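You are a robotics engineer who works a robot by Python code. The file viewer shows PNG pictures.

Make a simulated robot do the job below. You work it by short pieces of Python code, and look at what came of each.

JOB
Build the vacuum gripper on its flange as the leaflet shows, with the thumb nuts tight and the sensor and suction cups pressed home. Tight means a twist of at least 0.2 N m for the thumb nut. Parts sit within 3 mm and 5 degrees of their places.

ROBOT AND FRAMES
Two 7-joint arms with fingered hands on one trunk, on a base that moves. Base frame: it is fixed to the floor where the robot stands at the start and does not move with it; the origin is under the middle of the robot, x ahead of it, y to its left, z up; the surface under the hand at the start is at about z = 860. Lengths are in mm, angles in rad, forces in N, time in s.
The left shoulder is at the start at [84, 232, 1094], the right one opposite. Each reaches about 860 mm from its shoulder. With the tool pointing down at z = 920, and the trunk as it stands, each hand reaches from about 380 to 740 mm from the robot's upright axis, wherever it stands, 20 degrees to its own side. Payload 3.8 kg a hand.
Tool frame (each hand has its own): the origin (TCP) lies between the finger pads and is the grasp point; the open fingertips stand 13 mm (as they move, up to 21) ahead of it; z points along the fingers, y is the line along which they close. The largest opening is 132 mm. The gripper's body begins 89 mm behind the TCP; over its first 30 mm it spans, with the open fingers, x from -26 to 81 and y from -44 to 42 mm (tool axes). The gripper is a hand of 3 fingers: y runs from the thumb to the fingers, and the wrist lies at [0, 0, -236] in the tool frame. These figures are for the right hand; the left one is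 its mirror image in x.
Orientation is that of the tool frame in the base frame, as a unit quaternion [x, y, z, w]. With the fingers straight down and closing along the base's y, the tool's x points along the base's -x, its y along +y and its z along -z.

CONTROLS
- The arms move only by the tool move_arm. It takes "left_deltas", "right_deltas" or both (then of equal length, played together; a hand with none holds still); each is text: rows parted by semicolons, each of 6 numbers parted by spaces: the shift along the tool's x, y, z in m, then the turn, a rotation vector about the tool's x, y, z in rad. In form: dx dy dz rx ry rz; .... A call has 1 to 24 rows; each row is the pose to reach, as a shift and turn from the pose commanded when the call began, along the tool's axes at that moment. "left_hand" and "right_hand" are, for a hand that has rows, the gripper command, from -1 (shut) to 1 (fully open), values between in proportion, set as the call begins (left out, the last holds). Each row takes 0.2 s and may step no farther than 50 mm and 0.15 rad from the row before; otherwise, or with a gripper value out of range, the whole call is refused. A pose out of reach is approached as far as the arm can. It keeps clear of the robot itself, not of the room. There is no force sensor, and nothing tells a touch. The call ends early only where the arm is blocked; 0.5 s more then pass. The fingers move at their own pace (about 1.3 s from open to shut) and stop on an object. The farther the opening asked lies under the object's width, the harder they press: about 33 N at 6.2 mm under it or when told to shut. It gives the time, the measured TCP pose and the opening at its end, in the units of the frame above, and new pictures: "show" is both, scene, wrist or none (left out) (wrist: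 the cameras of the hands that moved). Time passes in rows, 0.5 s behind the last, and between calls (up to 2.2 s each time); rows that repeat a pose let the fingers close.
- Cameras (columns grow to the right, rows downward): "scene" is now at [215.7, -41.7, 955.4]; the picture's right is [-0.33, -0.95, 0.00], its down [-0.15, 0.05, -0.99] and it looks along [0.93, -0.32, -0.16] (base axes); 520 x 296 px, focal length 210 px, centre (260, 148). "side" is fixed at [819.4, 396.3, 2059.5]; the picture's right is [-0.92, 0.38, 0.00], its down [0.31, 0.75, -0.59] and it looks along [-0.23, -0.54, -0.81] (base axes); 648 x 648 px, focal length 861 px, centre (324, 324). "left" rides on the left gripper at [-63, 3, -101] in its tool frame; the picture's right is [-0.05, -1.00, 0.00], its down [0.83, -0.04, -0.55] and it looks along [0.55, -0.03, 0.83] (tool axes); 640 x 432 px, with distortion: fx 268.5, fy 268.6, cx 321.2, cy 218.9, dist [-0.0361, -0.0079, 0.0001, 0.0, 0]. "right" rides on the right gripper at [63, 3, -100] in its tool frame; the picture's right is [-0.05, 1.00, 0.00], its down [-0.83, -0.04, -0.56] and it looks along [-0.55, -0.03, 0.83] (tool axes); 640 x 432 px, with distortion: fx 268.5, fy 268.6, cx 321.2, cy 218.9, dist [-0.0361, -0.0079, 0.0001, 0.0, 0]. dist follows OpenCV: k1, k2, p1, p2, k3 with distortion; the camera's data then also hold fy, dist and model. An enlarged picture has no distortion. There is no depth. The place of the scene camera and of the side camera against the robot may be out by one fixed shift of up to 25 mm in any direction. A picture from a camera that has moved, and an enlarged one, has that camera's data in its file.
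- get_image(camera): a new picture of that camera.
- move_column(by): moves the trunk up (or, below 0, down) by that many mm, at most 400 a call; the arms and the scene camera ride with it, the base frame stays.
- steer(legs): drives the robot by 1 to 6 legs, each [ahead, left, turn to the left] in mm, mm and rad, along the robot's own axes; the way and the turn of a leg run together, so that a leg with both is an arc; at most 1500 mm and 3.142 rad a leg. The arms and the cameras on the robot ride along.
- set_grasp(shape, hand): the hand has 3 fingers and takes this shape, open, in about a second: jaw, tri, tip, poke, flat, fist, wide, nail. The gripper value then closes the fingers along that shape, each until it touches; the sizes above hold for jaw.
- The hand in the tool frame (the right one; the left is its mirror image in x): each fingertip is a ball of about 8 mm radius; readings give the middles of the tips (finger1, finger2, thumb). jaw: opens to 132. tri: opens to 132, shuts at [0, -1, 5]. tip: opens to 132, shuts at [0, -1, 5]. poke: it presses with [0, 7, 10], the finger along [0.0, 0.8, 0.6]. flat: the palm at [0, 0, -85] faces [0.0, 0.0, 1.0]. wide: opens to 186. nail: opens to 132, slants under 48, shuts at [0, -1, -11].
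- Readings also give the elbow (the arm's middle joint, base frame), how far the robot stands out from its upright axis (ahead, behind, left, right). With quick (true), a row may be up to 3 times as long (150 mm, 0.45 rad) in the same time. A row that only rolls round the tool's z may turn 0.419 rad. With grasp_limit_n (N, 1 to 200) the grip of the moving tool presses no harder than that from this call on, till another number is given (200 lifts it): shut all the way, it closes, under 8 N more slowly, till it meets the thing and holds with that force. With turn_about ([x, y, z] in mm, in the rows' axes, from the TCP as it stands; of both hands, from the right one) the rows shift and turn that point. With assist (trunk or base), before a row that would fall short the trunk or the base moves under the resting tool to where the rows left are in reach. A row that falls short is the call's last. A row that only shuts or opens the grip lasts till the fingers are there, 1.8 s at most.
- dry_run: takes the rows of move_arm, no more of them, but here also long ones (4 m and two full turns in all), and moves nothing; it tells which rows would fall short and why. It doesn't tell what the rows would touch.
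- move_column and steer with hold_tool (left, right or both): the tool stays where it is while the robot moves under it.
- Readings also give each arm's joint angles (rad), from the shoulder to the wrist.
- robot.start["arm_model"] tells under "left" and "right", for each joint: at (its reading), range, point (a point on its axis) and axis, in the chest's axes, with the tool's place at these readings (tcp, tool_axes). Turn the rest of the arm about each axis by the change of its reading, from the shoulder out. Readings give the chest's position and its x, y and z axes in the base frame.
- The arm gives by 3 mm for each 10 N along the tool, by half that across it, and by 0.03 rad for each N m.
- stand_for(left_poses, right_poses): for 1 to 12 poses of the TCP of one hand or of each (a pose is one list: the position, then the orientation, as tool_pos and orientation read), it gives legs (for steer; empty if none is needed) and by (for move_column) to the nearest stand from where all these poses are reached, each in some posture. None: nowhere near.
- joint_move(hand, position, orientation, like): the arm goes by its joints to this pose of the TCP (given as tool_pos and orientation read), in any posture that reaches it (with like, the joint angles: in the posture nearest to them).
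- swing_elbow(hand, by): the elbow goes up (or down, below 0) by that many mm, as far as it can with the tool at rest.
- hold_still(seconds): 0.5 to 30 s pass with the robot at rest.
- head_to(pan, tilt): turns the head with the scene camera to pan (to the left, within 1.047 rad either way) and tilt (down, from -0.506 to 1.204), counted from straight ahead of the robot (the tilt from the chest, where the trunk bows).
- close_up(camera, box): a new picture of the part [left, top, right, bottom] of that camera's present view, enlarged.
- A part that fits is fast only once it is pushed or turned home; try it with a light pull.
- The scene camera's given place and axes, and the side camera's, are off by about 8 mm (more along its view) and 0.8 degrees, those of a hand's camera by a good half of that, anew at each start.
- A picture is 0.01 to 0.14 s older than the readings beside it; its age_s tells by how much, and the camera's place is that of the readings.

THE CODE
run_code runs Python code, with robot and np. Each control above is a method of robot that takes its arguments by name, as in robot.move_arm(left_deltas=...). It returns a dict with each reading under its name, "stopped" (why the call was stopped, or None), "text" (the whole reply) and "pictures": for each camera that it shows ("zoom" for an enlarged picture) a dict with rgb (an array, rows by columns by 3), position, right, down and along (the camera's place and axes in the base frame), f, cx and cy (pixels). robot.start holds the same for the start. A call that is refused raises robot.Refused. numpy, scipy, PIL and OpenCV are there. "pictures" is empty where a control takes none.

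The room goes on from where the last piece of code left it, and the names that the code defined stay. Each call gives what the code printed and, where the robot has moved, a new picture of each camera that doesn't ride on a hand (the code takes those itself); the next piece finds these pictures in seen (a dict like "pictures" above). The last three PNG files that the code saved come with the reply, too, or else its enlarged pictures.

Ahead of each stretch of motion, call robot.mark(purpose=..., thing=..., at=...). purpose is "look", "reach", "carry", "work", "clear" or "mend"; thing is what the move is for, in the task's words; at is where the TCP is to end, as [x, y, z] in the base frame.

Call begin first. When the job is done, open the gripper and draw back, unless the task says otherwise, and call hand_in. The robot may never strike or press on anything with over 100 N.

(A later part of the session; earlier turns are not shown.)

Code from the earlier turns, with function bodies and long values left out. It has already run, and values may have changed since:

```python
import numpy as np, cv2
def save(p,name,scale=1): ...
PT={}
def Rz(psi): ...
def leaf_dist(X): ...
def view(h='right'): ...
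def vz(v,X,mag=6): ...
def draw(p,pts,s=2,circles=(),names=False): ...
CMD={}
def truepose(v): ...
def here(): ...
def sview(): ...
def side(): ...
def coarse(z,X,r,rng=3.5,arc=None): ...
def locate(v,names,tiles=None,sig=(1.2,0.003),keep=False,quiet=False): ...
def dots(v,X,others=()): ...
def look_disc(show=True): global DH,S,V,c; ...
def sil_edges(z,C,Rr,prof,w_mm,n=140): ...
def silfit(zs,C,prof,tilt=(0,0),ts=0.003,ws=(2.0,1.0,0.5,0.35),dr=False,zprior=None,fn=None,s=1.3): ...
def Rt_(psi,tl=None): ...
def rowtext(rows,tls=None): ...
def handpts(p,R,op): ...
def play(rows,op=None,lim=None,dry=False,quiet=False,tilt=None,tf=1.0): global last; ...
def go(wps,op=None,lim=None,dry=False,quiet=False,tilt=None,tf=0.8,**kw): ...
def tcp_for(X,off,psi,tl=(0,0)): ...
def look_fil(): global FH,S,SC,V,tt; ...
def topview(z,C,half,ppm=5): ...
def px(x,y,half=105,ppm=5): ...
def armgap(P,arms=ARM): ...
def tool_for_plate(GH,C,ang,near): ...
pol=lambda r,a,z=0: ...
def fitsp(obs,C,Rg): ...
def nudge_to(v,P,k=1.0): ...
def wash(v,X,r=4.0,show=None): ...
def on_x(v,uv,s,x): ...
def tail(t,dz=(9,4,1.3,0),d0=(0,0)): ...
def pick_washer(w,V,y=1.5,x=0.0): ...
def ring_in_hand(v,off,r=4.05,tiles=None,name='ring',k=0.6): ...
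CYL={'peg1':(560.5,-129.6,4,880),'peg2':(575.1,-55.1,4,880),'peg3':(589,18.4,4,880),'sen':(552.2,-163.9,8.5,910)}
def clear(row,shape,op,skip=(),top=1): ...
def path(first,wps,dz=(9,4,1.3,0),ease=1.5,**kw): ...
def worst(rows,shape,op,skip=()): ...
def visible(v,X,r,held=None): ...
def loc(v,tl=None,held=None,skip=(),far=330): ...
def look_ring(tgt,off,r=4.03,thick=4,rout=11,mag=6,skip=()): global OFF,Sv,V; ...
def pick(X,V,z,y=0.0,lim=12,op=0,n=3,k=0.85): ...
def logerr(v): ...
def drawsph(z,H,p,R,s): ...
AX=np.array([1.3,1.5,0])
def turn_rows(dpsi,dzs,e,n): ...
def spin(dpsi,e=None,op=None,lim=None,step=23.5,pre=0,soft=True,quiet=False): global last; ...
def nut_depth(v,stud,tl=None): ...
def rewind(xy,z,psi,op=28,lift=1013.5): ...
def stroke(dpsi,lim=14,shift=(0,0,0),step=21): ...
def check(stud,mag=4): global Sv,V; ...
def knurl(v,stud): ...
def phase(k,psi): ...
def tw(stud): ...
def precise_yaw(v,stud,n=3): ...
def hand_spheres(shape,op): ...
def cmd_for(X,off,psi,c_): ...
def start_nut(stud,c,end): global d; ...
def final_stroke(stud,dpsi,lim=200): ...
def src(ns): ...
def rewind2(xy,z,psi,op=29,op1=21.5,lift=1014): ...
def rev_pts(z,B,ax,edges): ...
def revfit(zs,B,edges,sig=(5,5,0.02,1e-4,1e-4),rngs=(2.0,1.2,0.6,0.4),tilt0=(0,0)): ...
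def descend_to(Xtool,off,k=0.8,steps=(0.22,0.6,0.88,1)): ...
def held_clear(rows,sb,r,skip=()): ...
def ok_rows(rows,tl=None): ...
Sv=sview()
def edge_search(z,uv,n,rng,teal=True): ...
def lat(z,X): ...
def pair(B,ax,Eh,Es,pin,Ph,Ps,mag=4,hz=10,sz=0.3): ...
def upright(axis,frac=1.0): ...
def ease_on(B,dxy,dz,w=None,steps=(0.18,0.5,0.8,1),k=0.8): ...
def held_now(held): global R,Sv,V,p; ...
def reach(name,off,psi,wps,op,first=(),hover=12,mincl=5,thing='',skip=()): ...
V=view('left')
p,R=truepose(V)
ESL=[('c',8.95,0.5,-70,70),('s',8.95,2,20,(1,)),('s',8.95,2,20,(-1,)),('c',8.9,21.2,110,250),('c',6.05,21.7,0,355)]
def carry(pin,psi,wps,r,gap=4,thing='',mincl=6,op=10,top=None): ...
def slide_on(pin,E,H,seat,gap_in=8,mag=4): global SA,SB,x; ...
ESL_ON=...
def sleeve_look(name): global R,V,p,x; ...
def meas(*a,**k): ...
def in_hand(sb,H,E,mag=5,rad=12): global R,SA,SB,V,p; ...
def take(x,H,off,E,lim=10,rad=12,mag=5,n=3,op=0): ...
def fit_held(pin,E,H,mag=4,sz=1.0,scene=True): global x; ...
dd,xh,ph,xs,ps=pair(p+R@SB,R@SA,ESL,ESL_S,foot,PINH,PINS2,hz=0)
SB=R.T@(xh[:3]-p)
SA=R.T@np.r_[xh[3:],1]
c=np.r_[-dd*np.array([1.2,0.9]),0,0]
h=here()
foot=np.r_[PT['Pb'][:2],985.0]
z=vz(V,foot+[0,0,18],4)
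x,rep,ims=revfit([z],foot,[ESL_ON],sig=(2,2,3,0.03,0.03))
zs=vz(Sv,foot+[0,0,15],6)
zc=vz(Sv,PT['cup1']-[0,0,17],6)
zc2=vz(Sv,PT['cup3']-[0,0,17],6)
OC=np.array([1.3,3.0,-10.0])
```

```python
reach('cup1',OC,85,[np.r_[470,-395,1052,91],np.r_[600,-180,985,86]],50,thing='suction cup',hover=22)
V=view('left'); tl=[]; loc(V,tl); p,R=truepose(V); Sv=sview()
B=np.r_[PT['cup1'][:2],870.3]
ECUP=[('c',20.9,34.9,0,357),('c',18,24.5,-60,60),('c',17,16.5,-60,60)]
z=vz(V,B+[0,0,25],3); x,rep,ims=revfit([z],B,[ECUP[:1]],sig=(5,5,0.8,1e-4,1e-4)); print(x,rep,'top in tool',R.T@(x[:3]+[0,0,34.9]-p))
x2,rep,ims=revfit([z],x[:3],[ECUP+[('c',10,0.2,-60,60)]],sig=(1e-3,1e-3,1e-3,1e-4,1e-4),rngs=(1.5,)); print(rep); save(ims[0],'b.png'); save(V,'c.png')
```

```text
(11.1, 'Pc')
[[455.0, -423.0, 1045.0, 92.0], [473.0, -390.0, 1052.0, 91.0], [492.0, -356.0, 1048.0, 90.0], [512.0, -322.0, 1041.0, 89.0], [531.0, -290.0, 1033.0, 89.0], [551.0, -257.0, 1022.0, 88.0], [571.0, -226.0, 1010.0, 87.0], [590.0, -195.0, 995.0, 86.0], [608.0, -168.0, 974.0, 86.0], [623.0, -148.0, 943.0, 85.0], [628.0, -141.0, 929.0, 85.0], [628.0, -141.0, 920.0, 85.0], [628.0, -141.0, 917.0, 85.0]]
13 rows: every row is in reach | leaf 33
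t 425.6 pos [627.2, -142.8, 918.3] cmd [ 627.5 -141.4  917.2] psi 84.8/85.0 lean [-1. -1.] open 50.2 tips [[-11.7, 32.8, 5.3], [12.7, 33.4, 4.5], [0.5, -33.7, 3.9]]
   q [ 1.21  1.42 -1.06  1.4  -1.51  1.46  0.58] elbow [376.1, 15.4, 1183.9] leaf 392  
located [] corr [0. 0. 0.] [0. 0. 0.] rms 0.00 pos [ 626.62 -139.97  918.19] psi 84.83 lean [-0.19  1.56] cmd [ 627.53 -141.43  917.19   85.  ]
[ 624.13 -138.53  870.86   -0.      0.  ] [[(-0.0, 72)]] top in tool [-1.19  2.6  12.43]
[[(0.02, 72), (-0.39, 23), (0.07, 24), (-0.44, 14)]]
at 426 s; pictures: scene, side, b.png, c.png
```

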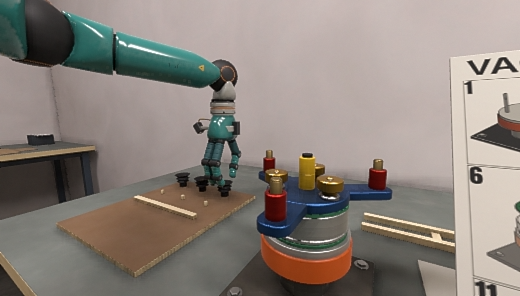

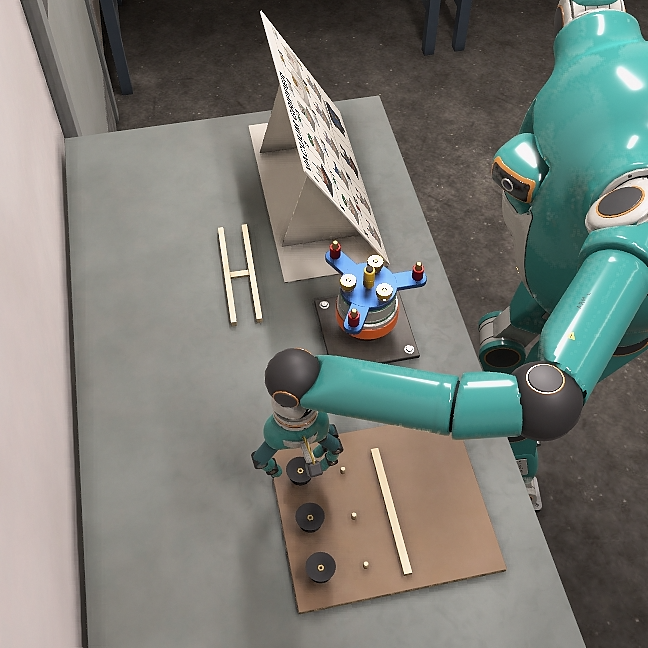

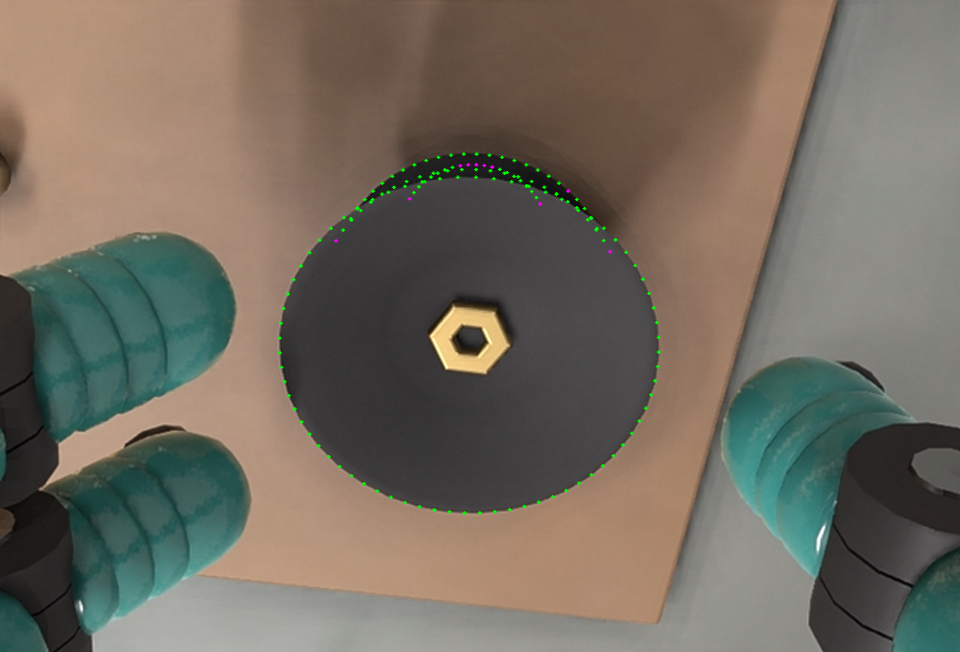

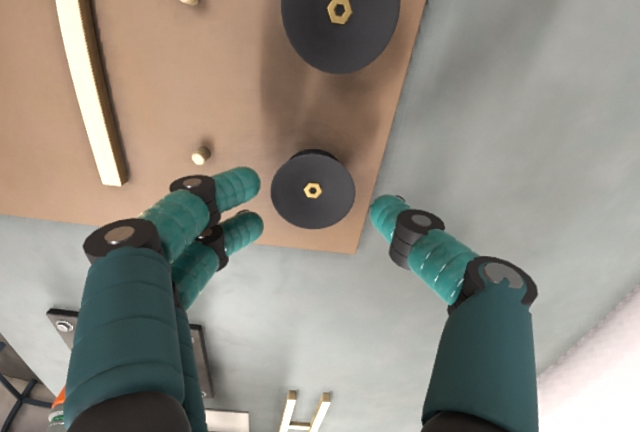

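```python
ECUP=[('c',20.9,34.9,0,357),('c',17.05,16.5,-38,38)]
CYL.pop('cup1')
def take_cup(x,lim=12):
    descend_to(R.T@(x[:3]+[0,0,34.9]-p),OC,k=0.85,steps=(0.15,0.45,0.75,0.93,1))
    play([here()]*3,op=0,lim=lim); in_hand(OC+[0,0,34.9],34.9,ECUP,mag=3,rad=22)
take_cup(x)
Sv=sview(); save(vz(Sv,x[:3]+[0,0,20],6),'c.png',2)
```

```text
t 428.7 pos [627.2, -140.4, 895.6] cmd [ 628.1 -139.4  894.8] psi 84.8/85.0 lean [-1. -1.] open 30.4 tips [[-13.0, 21.8, 5.1], [12.1, 23.3, 5.1], [0.3, -22.5, 3.9]]
   q [ 1.17  1.41 -1.07  1.38 -1.52  1.42  0.57] elbow [372.1, 14.1, 1175.8] leaf 393  
located [] corr [0. 0. 0.] [0. 0. 0.] rms 0.00 pos [ 627.78 -137.95  895.74] psi 84.70 lean [-1.12  0.69] cmd [ 628.06 -139.35  894.77   85.  ]
[ 624.87 -138.96  872.67    0.01   -0.  ] [13.01 -4.98] [[(0.0, 51), (0.05, 15)]]
top in tool [  1.39   2.36 -11.82] base in tool [ 1.28  2.78 23.08]
at 429 s; pictures: scene, side, b.png, c.png
```

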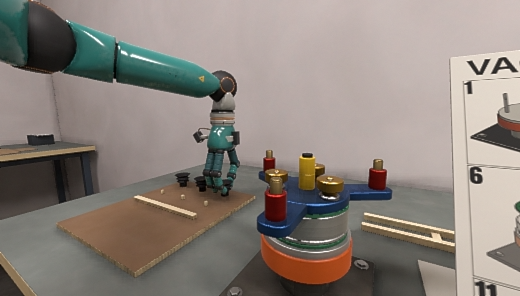

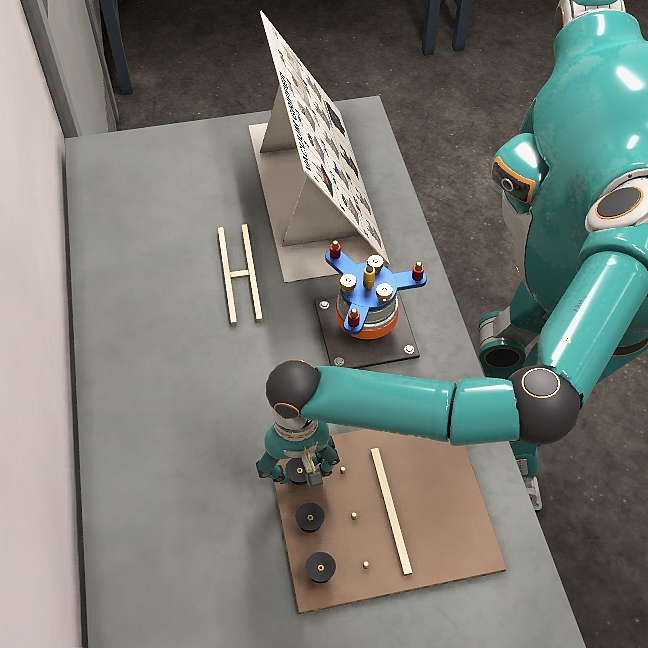

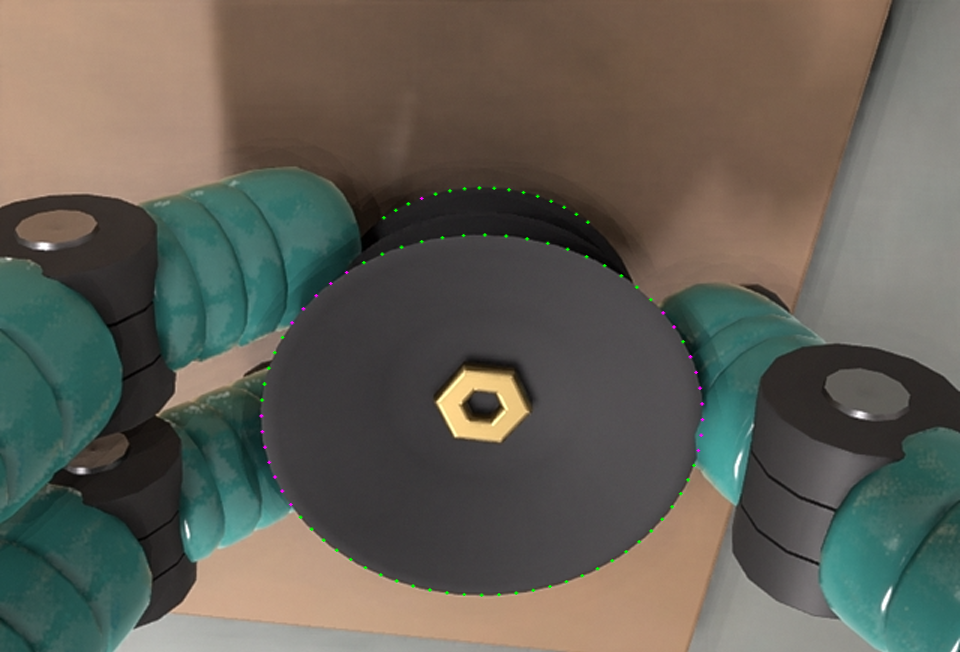

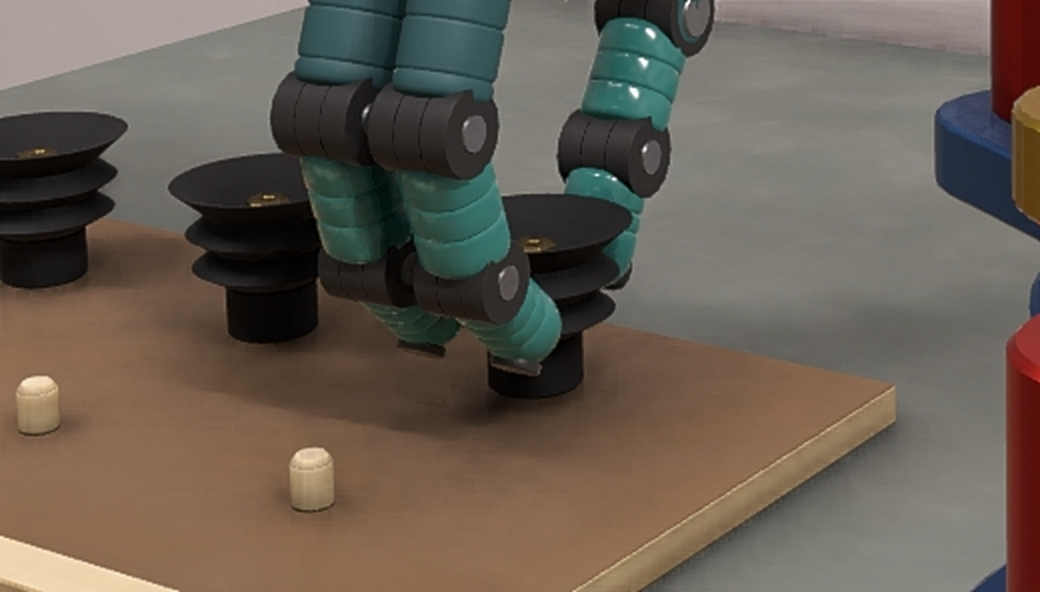

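```python
carry('Pb',92,[np.r_[620,-152,965,86],np.r_[540,-290,1055,89],np.r_[462,-412,1072,91]],18,thing='suction cup',op=31)
ECUP_S=[('s',10,1,5,(1,)),('s',10,1,5,(-1,)),('c',10,0.2,-60,60)]
SLH=[('c',8.95,0.5,-70,70),('s',8.95,2,8,(1,)),('s',8.95,2,8,(-1,))]; PINS3=[('s',5,24,30,(1,)),('s',5,24,30,(-1,))]
held_now([1.3,2.6,0,24]); foot=np.r_[PT['Pb'][:2],984.85]
dd,xh,ph,xs,ps=pair(p+R@SB,R@SA,ECUP,ECUP_S,foot,SLH,PINS3,mag=3,hz=12,sz=1.0); print('moved in hand',R.T@(xh[:3]-p)-SB)
```

```text
tilt [ -3. -12.   0.] (28.7, 'peg1') (14.1, 'sB') (16.7, 'Pb')
[[628.0, -139.0, 898.0, 85.0], [628.0, -139.0, 907.0, 85.0], [627.0, -140.0, 923.0, 85.0], [621.0, -150.0, 961.0, 86.0], [609.0, -171.0, 991.0, 87.0], [593.0, -200.0, 1014.0, 87.0], [575.0, -230.0, 1032.0, 88.0], [557.0, -262.0, 1046.0, 88.0], [537.0, -295.0, 1056.0, 89.0], [516.0, -328.0, 1063.0, 90.0], [494.0, -361.0, 1068.0, 90.0], [473.0, -394.0, 1071.0, 91.0], [454.0, -427.0, 1067.0, 91.0], [447.0, -439.0, 1057.0, 92.0], [447.0, -439.0, 1048.0, 92.0], [447.0, -439.0, 1046.0, 92.0], [447.0, -439.0, 1044.0, 92.0]]
17 rows: every row is in reach | leaf 19
t 432.4 pos [446.4, -439.8, 1044.9] cmd [ 447.1 -438.8 1044.4] psi 91.6/92.0 lean [ 4. -4.] open 30.5 tips [[-13.0, 21.8, 5.1], [12.1, 23.3, 5.1], [0.0, -22.8, 3.8]]
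   q [ 1.68  0.97 -1.1   1.8  -1.42  1.72  1.66] elbow [434.2, -141.7, 1230.7] leaf 169  
located ['At', 'Bt', 'e1'] corr [-0.5   0.37  0.22] [-0.51  0.35 -0.02] rms 0.05 pos [ 447.18 -437.69 1043.34] psi 91.67 lean [ 6.46 -3.55] cmd [ 447.14 -438.84 1044.39   92.  ]
hand: part [ 444.64 -439.07 1020.58] tilt [ 4. -5.] pin [ 444.16 -438.69] diff [ 0.48 -0.38] | scene lateral 1.01 (hand says 0.29), tilt lateral 3 (hand 4), base over foot 36.00
   res [[(-0.0, 48), (0.0, 16)]] [[(0.01, 21), (-0.0, 7), (-0.0, 7)]] [[(-0.04, 5), (0.04, 5), (-0.01, 21)]] [[(0.01, 7), (0.01, 7)]]
   combined offset [ 0.49 -1.08]
moved in hand [-0.06 -0.05 -0.33]
at 432 s; pictures: scene, side, a.png, b.png
```

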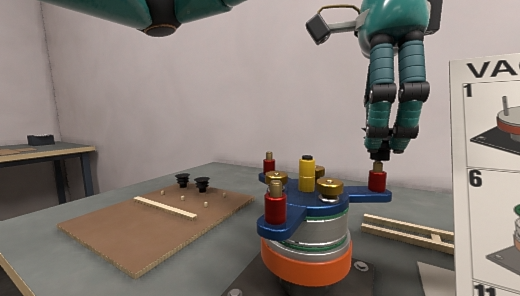

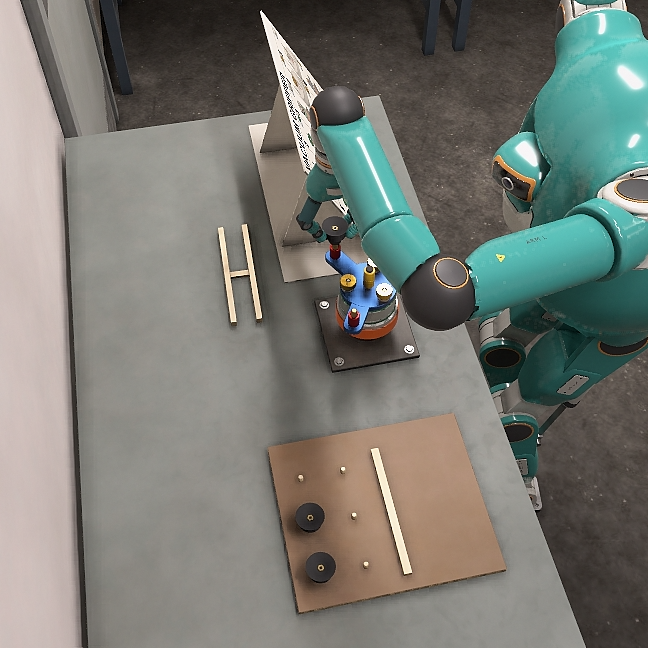

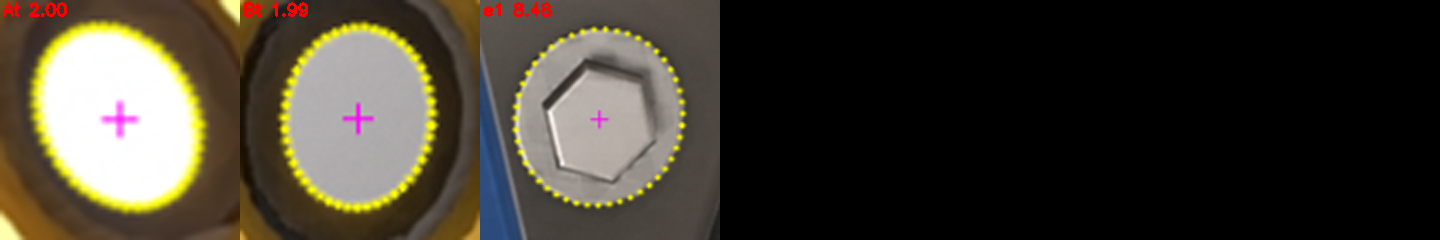

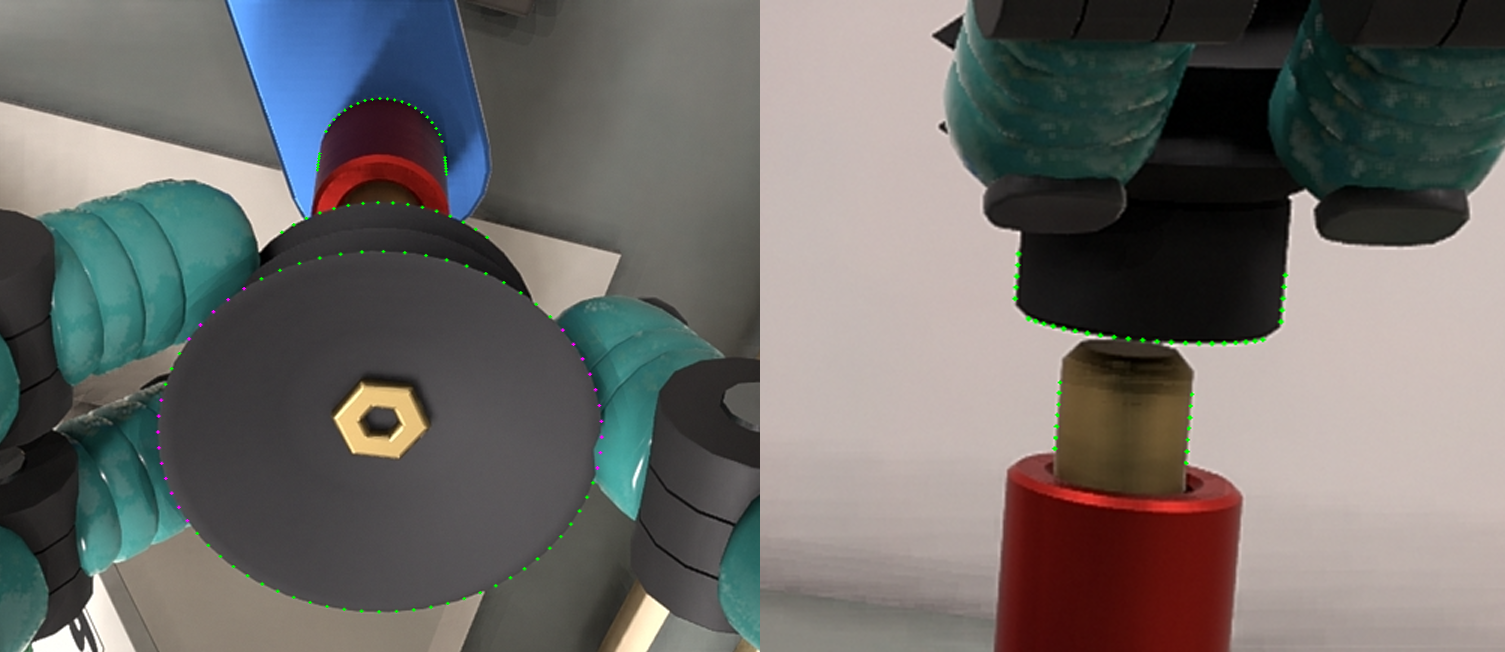

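```python
def fit_cup(pin,mag=3):
    global x
    held_now([1.3,2.6,0,24]); z=vz(V,p+R@SB+[0,0,20],mag)
    x,rep,ims=revfit([z],p+R@SB,[ECUP],sig=(3,3,2.0,0.05,0.05),tilt0=(R@SA)[:2],rngs=(3,2,1.2,0.6,0.4)); sb=R.T@(x[:3]-p)
    print('base',x[:3],'tilt',(x[3:]*1000).round(0),'off pin',x[:2]-PT[pin][:2],'moved in hand',sb-SB,'hand-cmd',p-CMD['p'],rep)
    zs=vz(Sv,PT[pin]+[0,0,-4],6 if pin!='Pa' else 4); save(np.hstack([ims[0][:592],draw(zs,[],2)[:592]]),'b.png'); return sb-SB
SB=R.T@(xh[:3]-p); SA=R.T@np.r_[xh[3:],1]
h=here(); c=np.r_[-0.2,0.95,0,0]
play([h+c+[0,0,-z,0] for z in (0.3,1.5,4,6.3,7.2)])
fit_cup('Pb')
```

```text
t 433.7 pos [445.4, -437.0, 1039.4] cmd [ 446.9 -437.9 1037.2] psi 91.8/92.0 lean [11. -3.] open 29.1 tips [[-12.2, 20.7, 4.2], [12.6, 21.5, 4.5], [0.5, -20.7, 2.8]]
   q [ 1.67  0.97 -1.11  1.82 -1.43  1.71  1.67] elbow [435.9, -144.4, 1230.1] leaf 164  
located ['At', 'Bt', 'e1'] corr [ 0.25 -0.25 -0.  ] [ 0.63 -1.   -0.49] rms 0.11 pos [ 446.77 -436.3  1037.78] psi 91.67 lean [13.85 -1.3 ] cmd [ 446.94 -437.89 1037.19   92.  ]
base [ 444.54 -437.52 1015.98] tilt [-21. -21.] off pin [0.19 0.81] moved in hand [-0.11 -0.16 -0.98] hand-cmd [-0.17  1.59  0.59] [[(0.0, 47), (0.01, 16)]]
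at 434 s; pictures: scene, side, a.png, b.png
```

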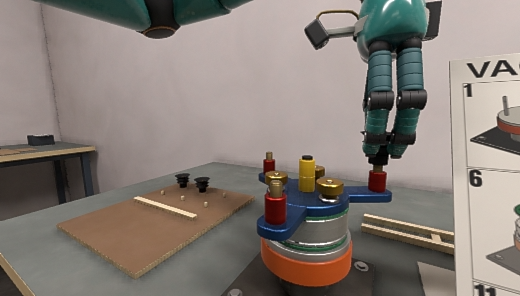

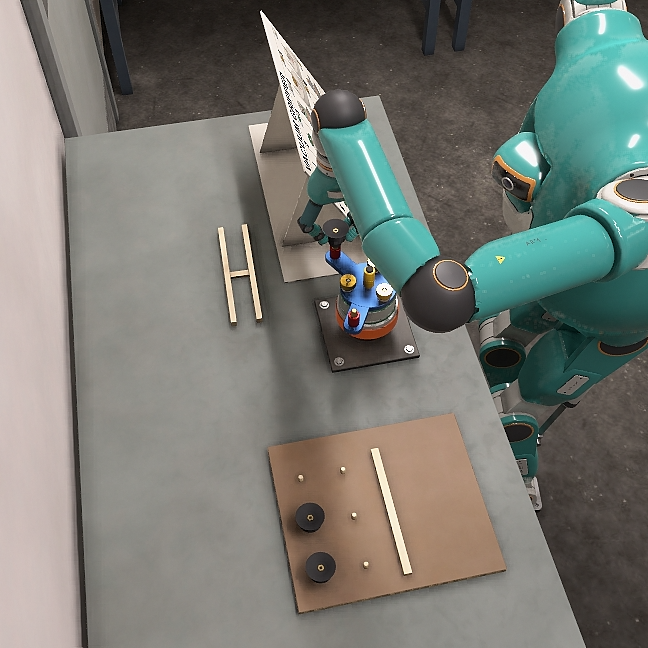

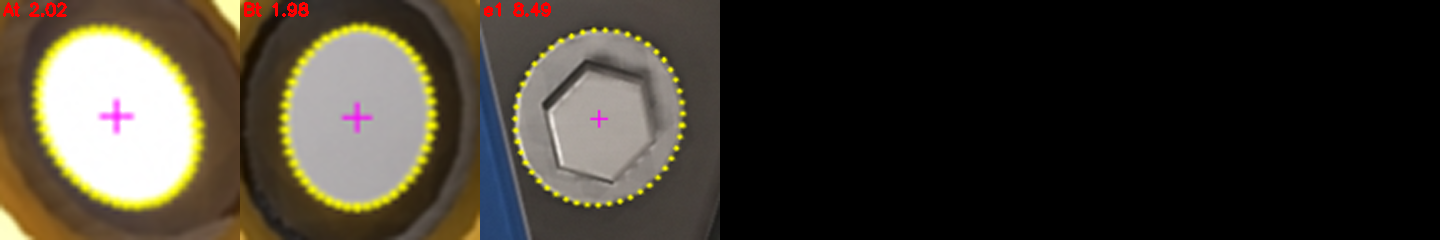

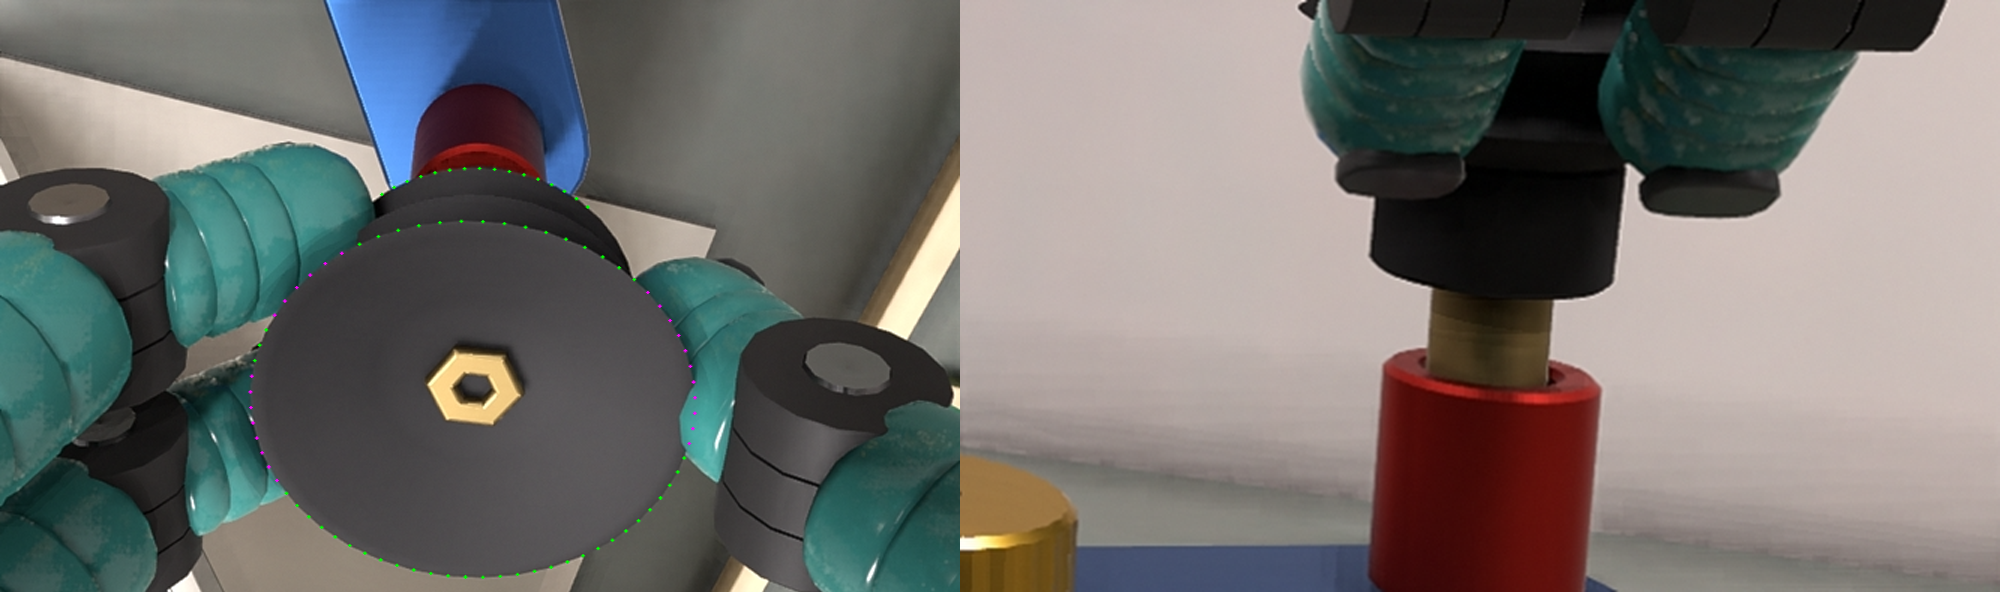

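```python
robot.mark(purpose='work',thing='suction cup',at=[447.,-438.,1029.])
h=here()
play([h+[0,0,-z,0] for z in (1,3.5,6.5,9,10.5)],op=0,lim=24)
fit_cup('Pb')
```

```text
t 434.9 pos [445.6, -438.4, 1029.7] cmd [ 446.9 -437.9 1026.7] psi 91.8/92.0 lean [14. -3.] open 27.1 tips [[-11.7, 17.5, 4.6], [12.7, 18.9, 4.7], [-0.4, -18.0, 1.6]]
   q [ 1.66  0.97 -1.12  1.83 -1.45  1.7   1.67] elbow [434.4, -142.6, 1226.2] leaf 154  
located ['At', 'Bt', 'e1'] corr [ 0.06 -0.85  0.35] [-0.79 -0.09  0.41] rms 0.06 pos [ 446.63 -436.91 1027.64] psi 91.70 lean [15.69 -0.81] cmd [ 446.94 -437.89 1026.69   92.  ]
base [ 444.45 -438.13 1007.43] tilt [-46. -30.] off pin [0.1 0.2] moved in hand [-0.09 -0.19 -2.58] hand-cmd [-0.31  0.98  0.95] [[(-0.01, 45), (0.04, 15)]]
at 435 s; pictures: scene, side, a.png, b.png
```

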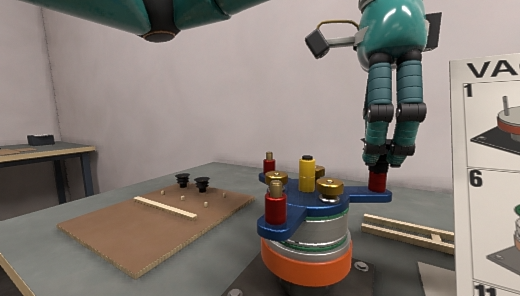

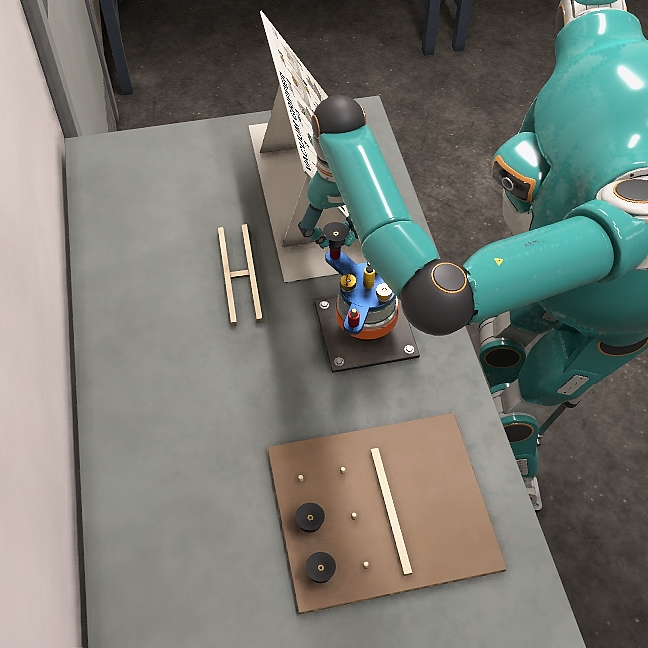

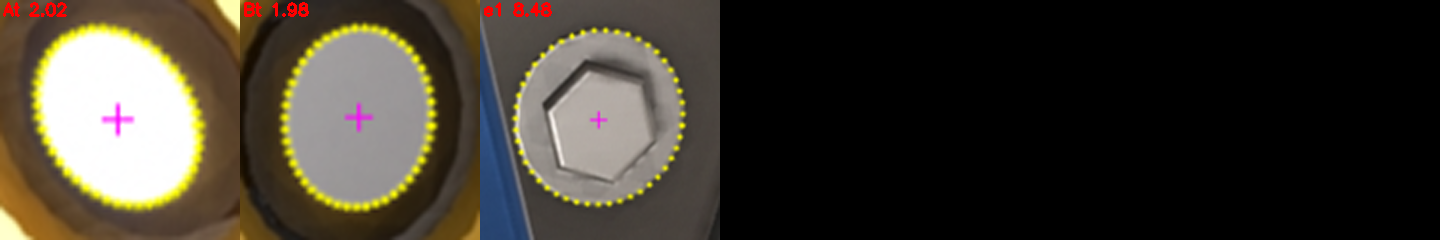

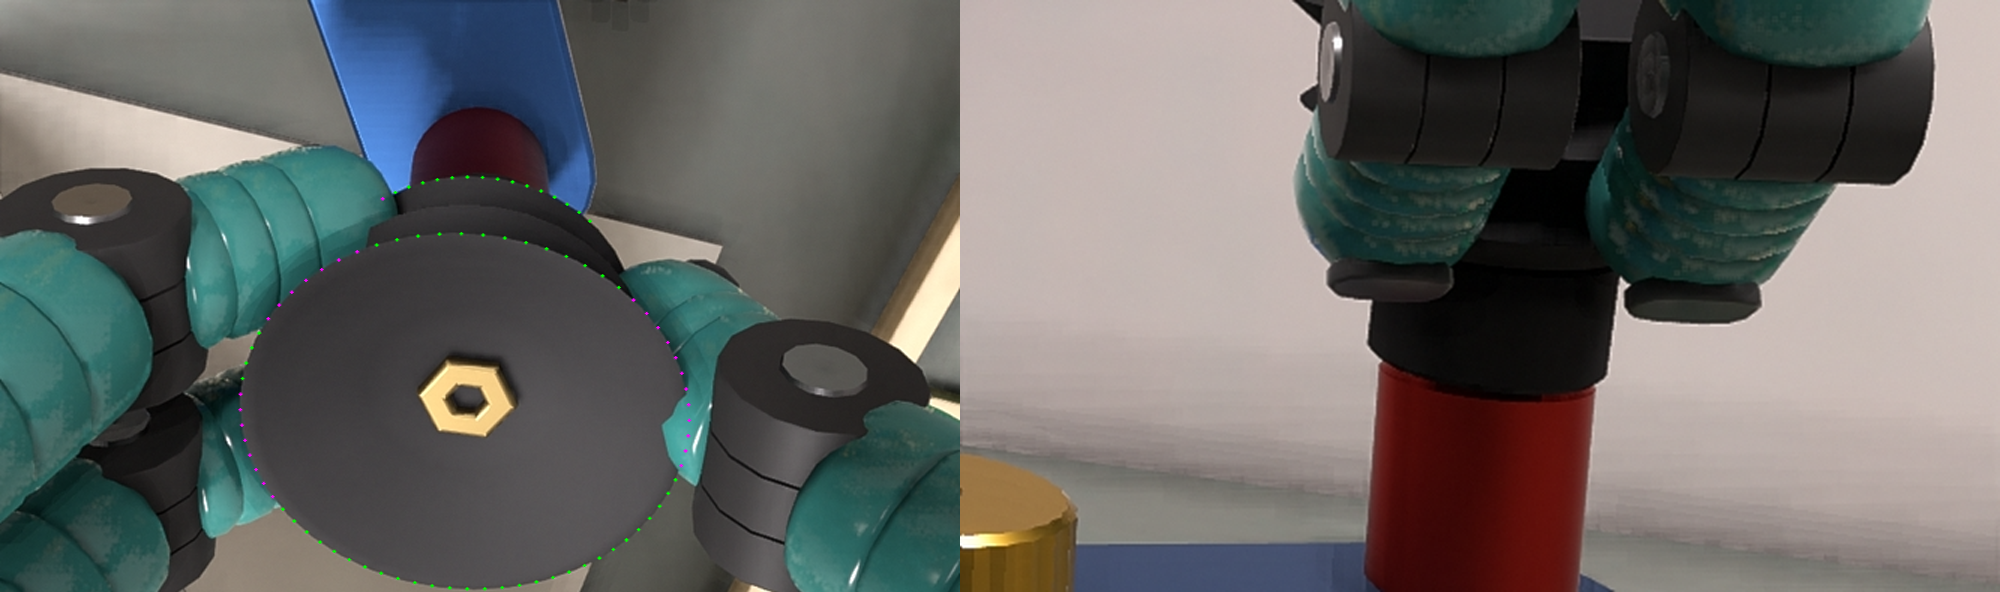

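```python
SB=R.T@(x[:3]-p); SA=R.T@np.r_[x[3:],1]
h=here(); c=np.r_[0.9,0.6,0,0]
play([h+c+[0,0,-z,0] for z in (2,4.2,5.5)])
fit_cup('Pb')
```

```text
t 435.8 pos [446.4, -438.2, 1028.6] cmd [ 447.8 -437.3 1021.2] psi 91.6/92.0 lean [11. -5.] open 26.9 tips [[-12.3, 17.6, 3.4], [12.7, 18.9, 4.7], [-0.4, -18.0, 1.6]]
   q [ 1.65  0.97 -1.11  1.83 -1.45  1.69  1.67] elbow [436.5, -143.1, 1225.9] leaf 155  
located ['At', 'Bt', 'e1'] corr [ 0.08 -0.96 -0.66] [-0.41  0.58 -0.57] rms 0.07 pos [ 447.24 -436.18 1026.51] psi 91.64 lean [13.9  -5.05] cmd [ 447.84 -437.29 1021.19   92.  ]
base [ 444.34 -437.98 1007.65] tilt [-2. -2.] off pin [-0.    0.34] moved in hand [ 0.49  0.67 -1.34] hand-cmd [-0.6   1.11  5.32] [[(0.0, 43), (0.0, 13)]]
at 436 s; pictures: scene, side, a.png, b.png
```

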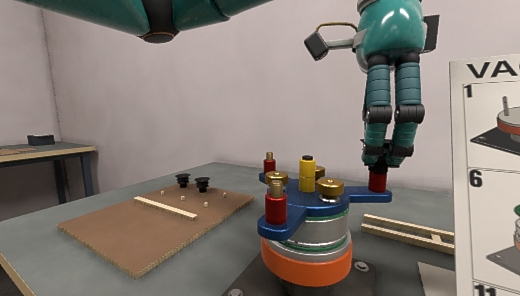

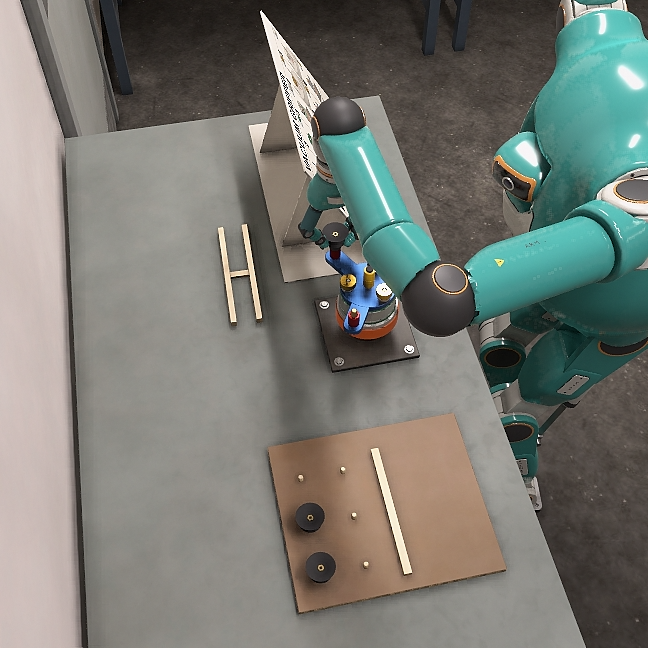

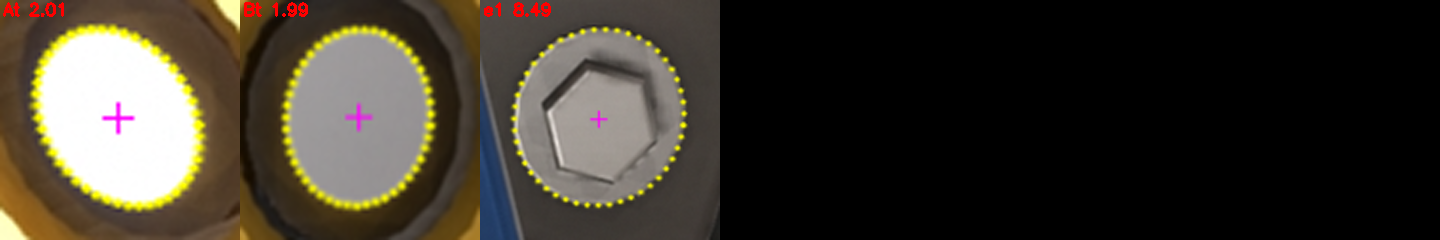

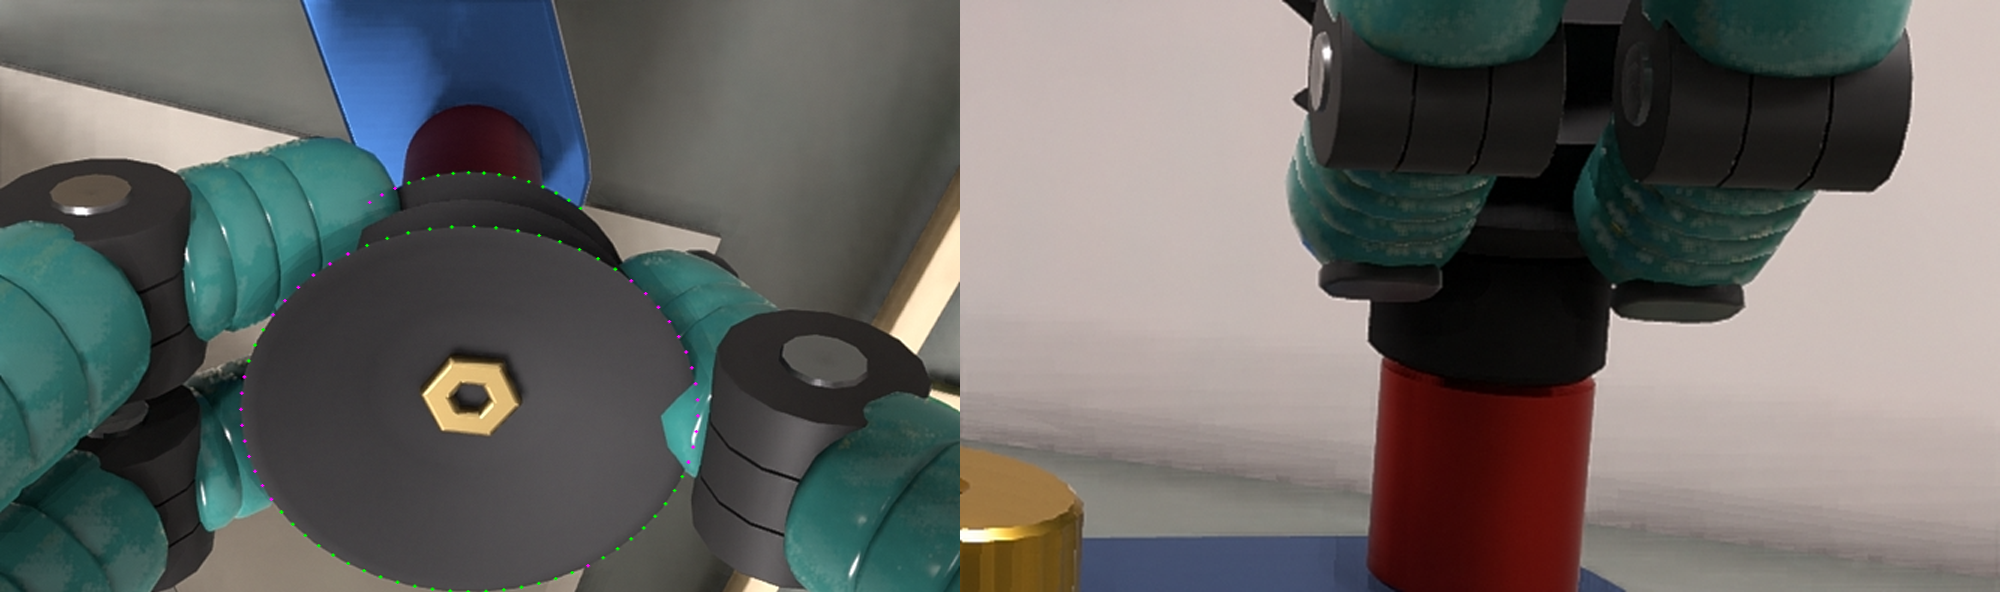

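```python
SB=R.T@(x[:3]-p); SA=R.T@np.r_[x[3:],1]
h=here()
play([h+[0,0,-z,0] for z in (1.5,3.5,5)],op=0,lim=200)
fit_cup('Pb')
```

```text
t 436.7 pos [446.6, -437.6, 1026.3] cmd [ 447.8 -437.3 1016.2] psi 91.8/92.0 lean [13. -7.] open 27.4 tips [[-11.9, 17.4, 2.4], [11.5, 19.3, 3.4], [0.0, -17.6, 2.0]]
   q [ 1.65  0.97 -1.11  1.83 -1.45  1.69  1.66] elbow [435.7, -138.5, 1222.4] leaf 153  
located ['At', 'Bt', 'e1'] corr [ 0.24 -1.03 -0.91] [-1.79  0.46  1.32] rms 0.17 pos [ 447.55 -436.22 1025.39] psi 91.54 lean [15.62 -6.87] cmd [ 447.84 -437.29 1016.19   92.  ]
base [ 444.24 -437.94 1007.65] tilt [ 0. -5.] off pin [-0.11  0.39] moved in hand [-0.13  0.42 -1.13] hand-cmd [-0.3   1.06  9.2 ] [[(-0.0, 45), (0.04, 13)]]
at 437 s; pictures: scene, side, a.png, b.png
```

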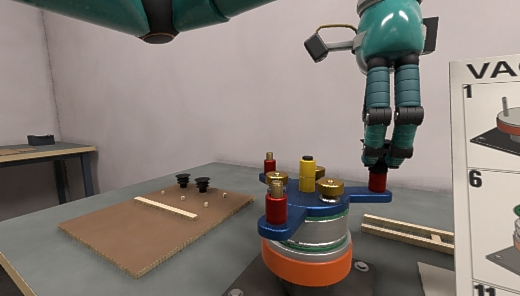

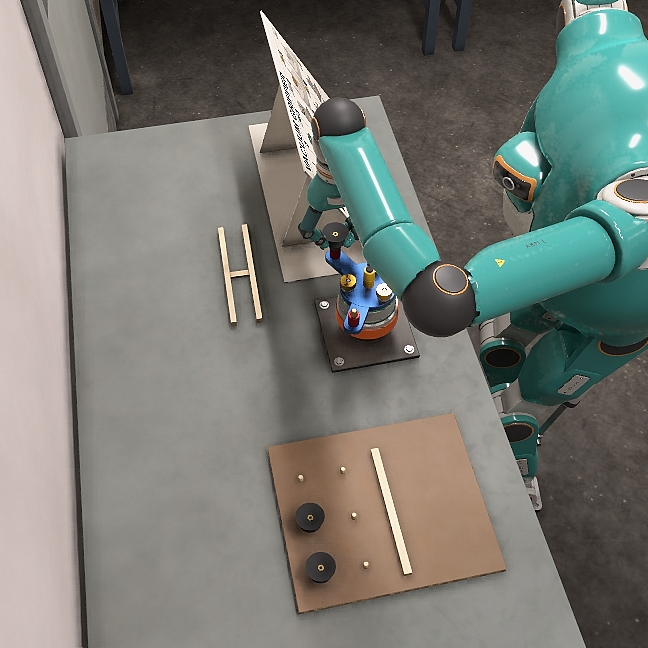

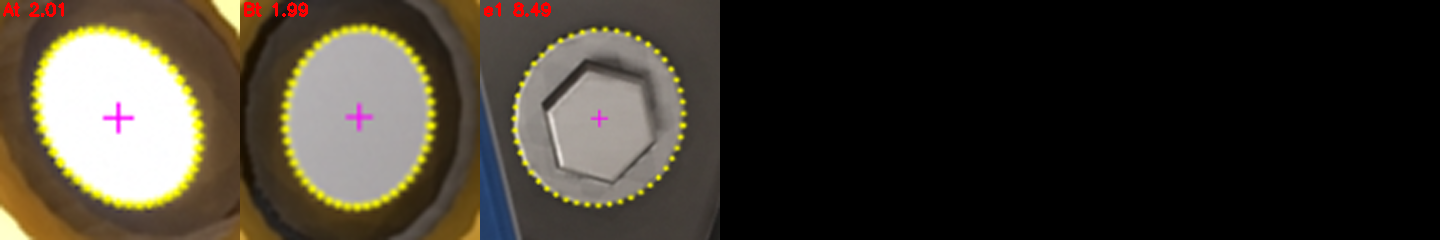

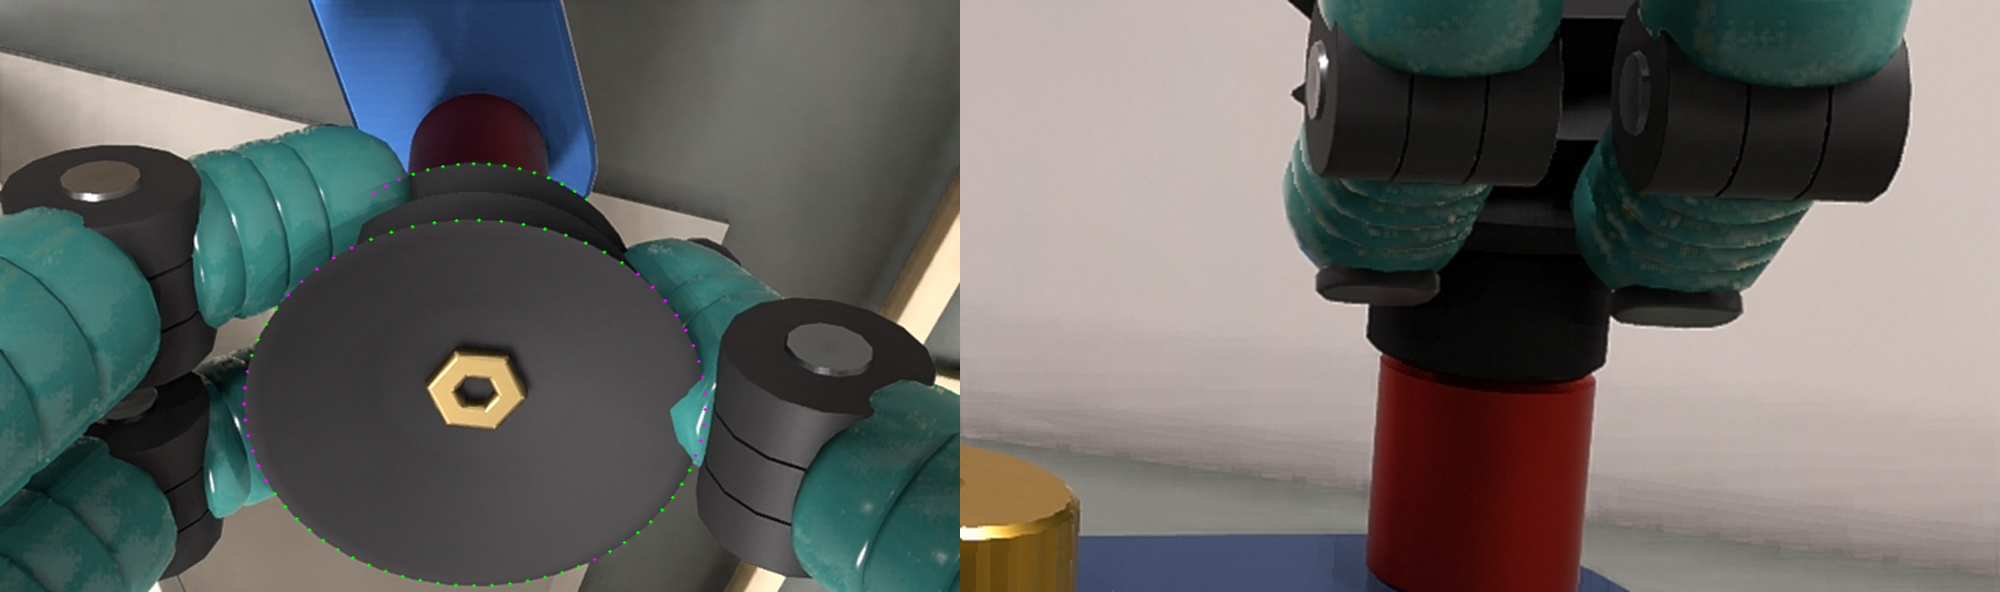

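```python
SB=R.T@(x[:3]-p); SA=R.T@np.r_[x[3:],1]
h=here()
play([np.r_[h[0]-1.3*s,h[1]-0.9*s,zz,h[3]] for zz,s in ((1020.5,0.3),(1025.5,0.7),(1028.3,1),(1029.2,1))])
fit_cup('Pb')
```

```text
t 437.8 pos [447.0, -437.1, 1028.2] cmd [ 446.5 -438.2 1029.2] psi 91.8/92.0 lean [ 7. -1.] open 26.5 tips [[-11.9, 16.7, 3.4], [12.2, 19.1, 4.2], [-0.1, -18.4, 1.7]]
   q [ 1.66  0.97 -1.11  1.83 -1.44  1.7   1.67] elbow [432.5, -141.2, 1222.3] leaf 155  
located ['At', 'Bt', 'e1'] corr [ 1.05 -1.09 -0.3 ] [-0.22 -0.92 -0.78] rms 0.07 pos [ 447.4  -436.09 1027.  ] psi 91.70 lean [10.58 -2.78] cmd [ 446.54 -438.19 1029.2    92.  ]
base [ 444.22 -437.88 1007.8 ] tilt [ 2. -4.] off pin [-0.13  0.45] moved in hand [ 0.14 -0.19  1.48] hand-cmd [ 0.86  2.09 -2.2 ] [[(0.0, 45), (0.0, 13)]]
at 438 s; pictures: scene, side, a.png, b.png
```

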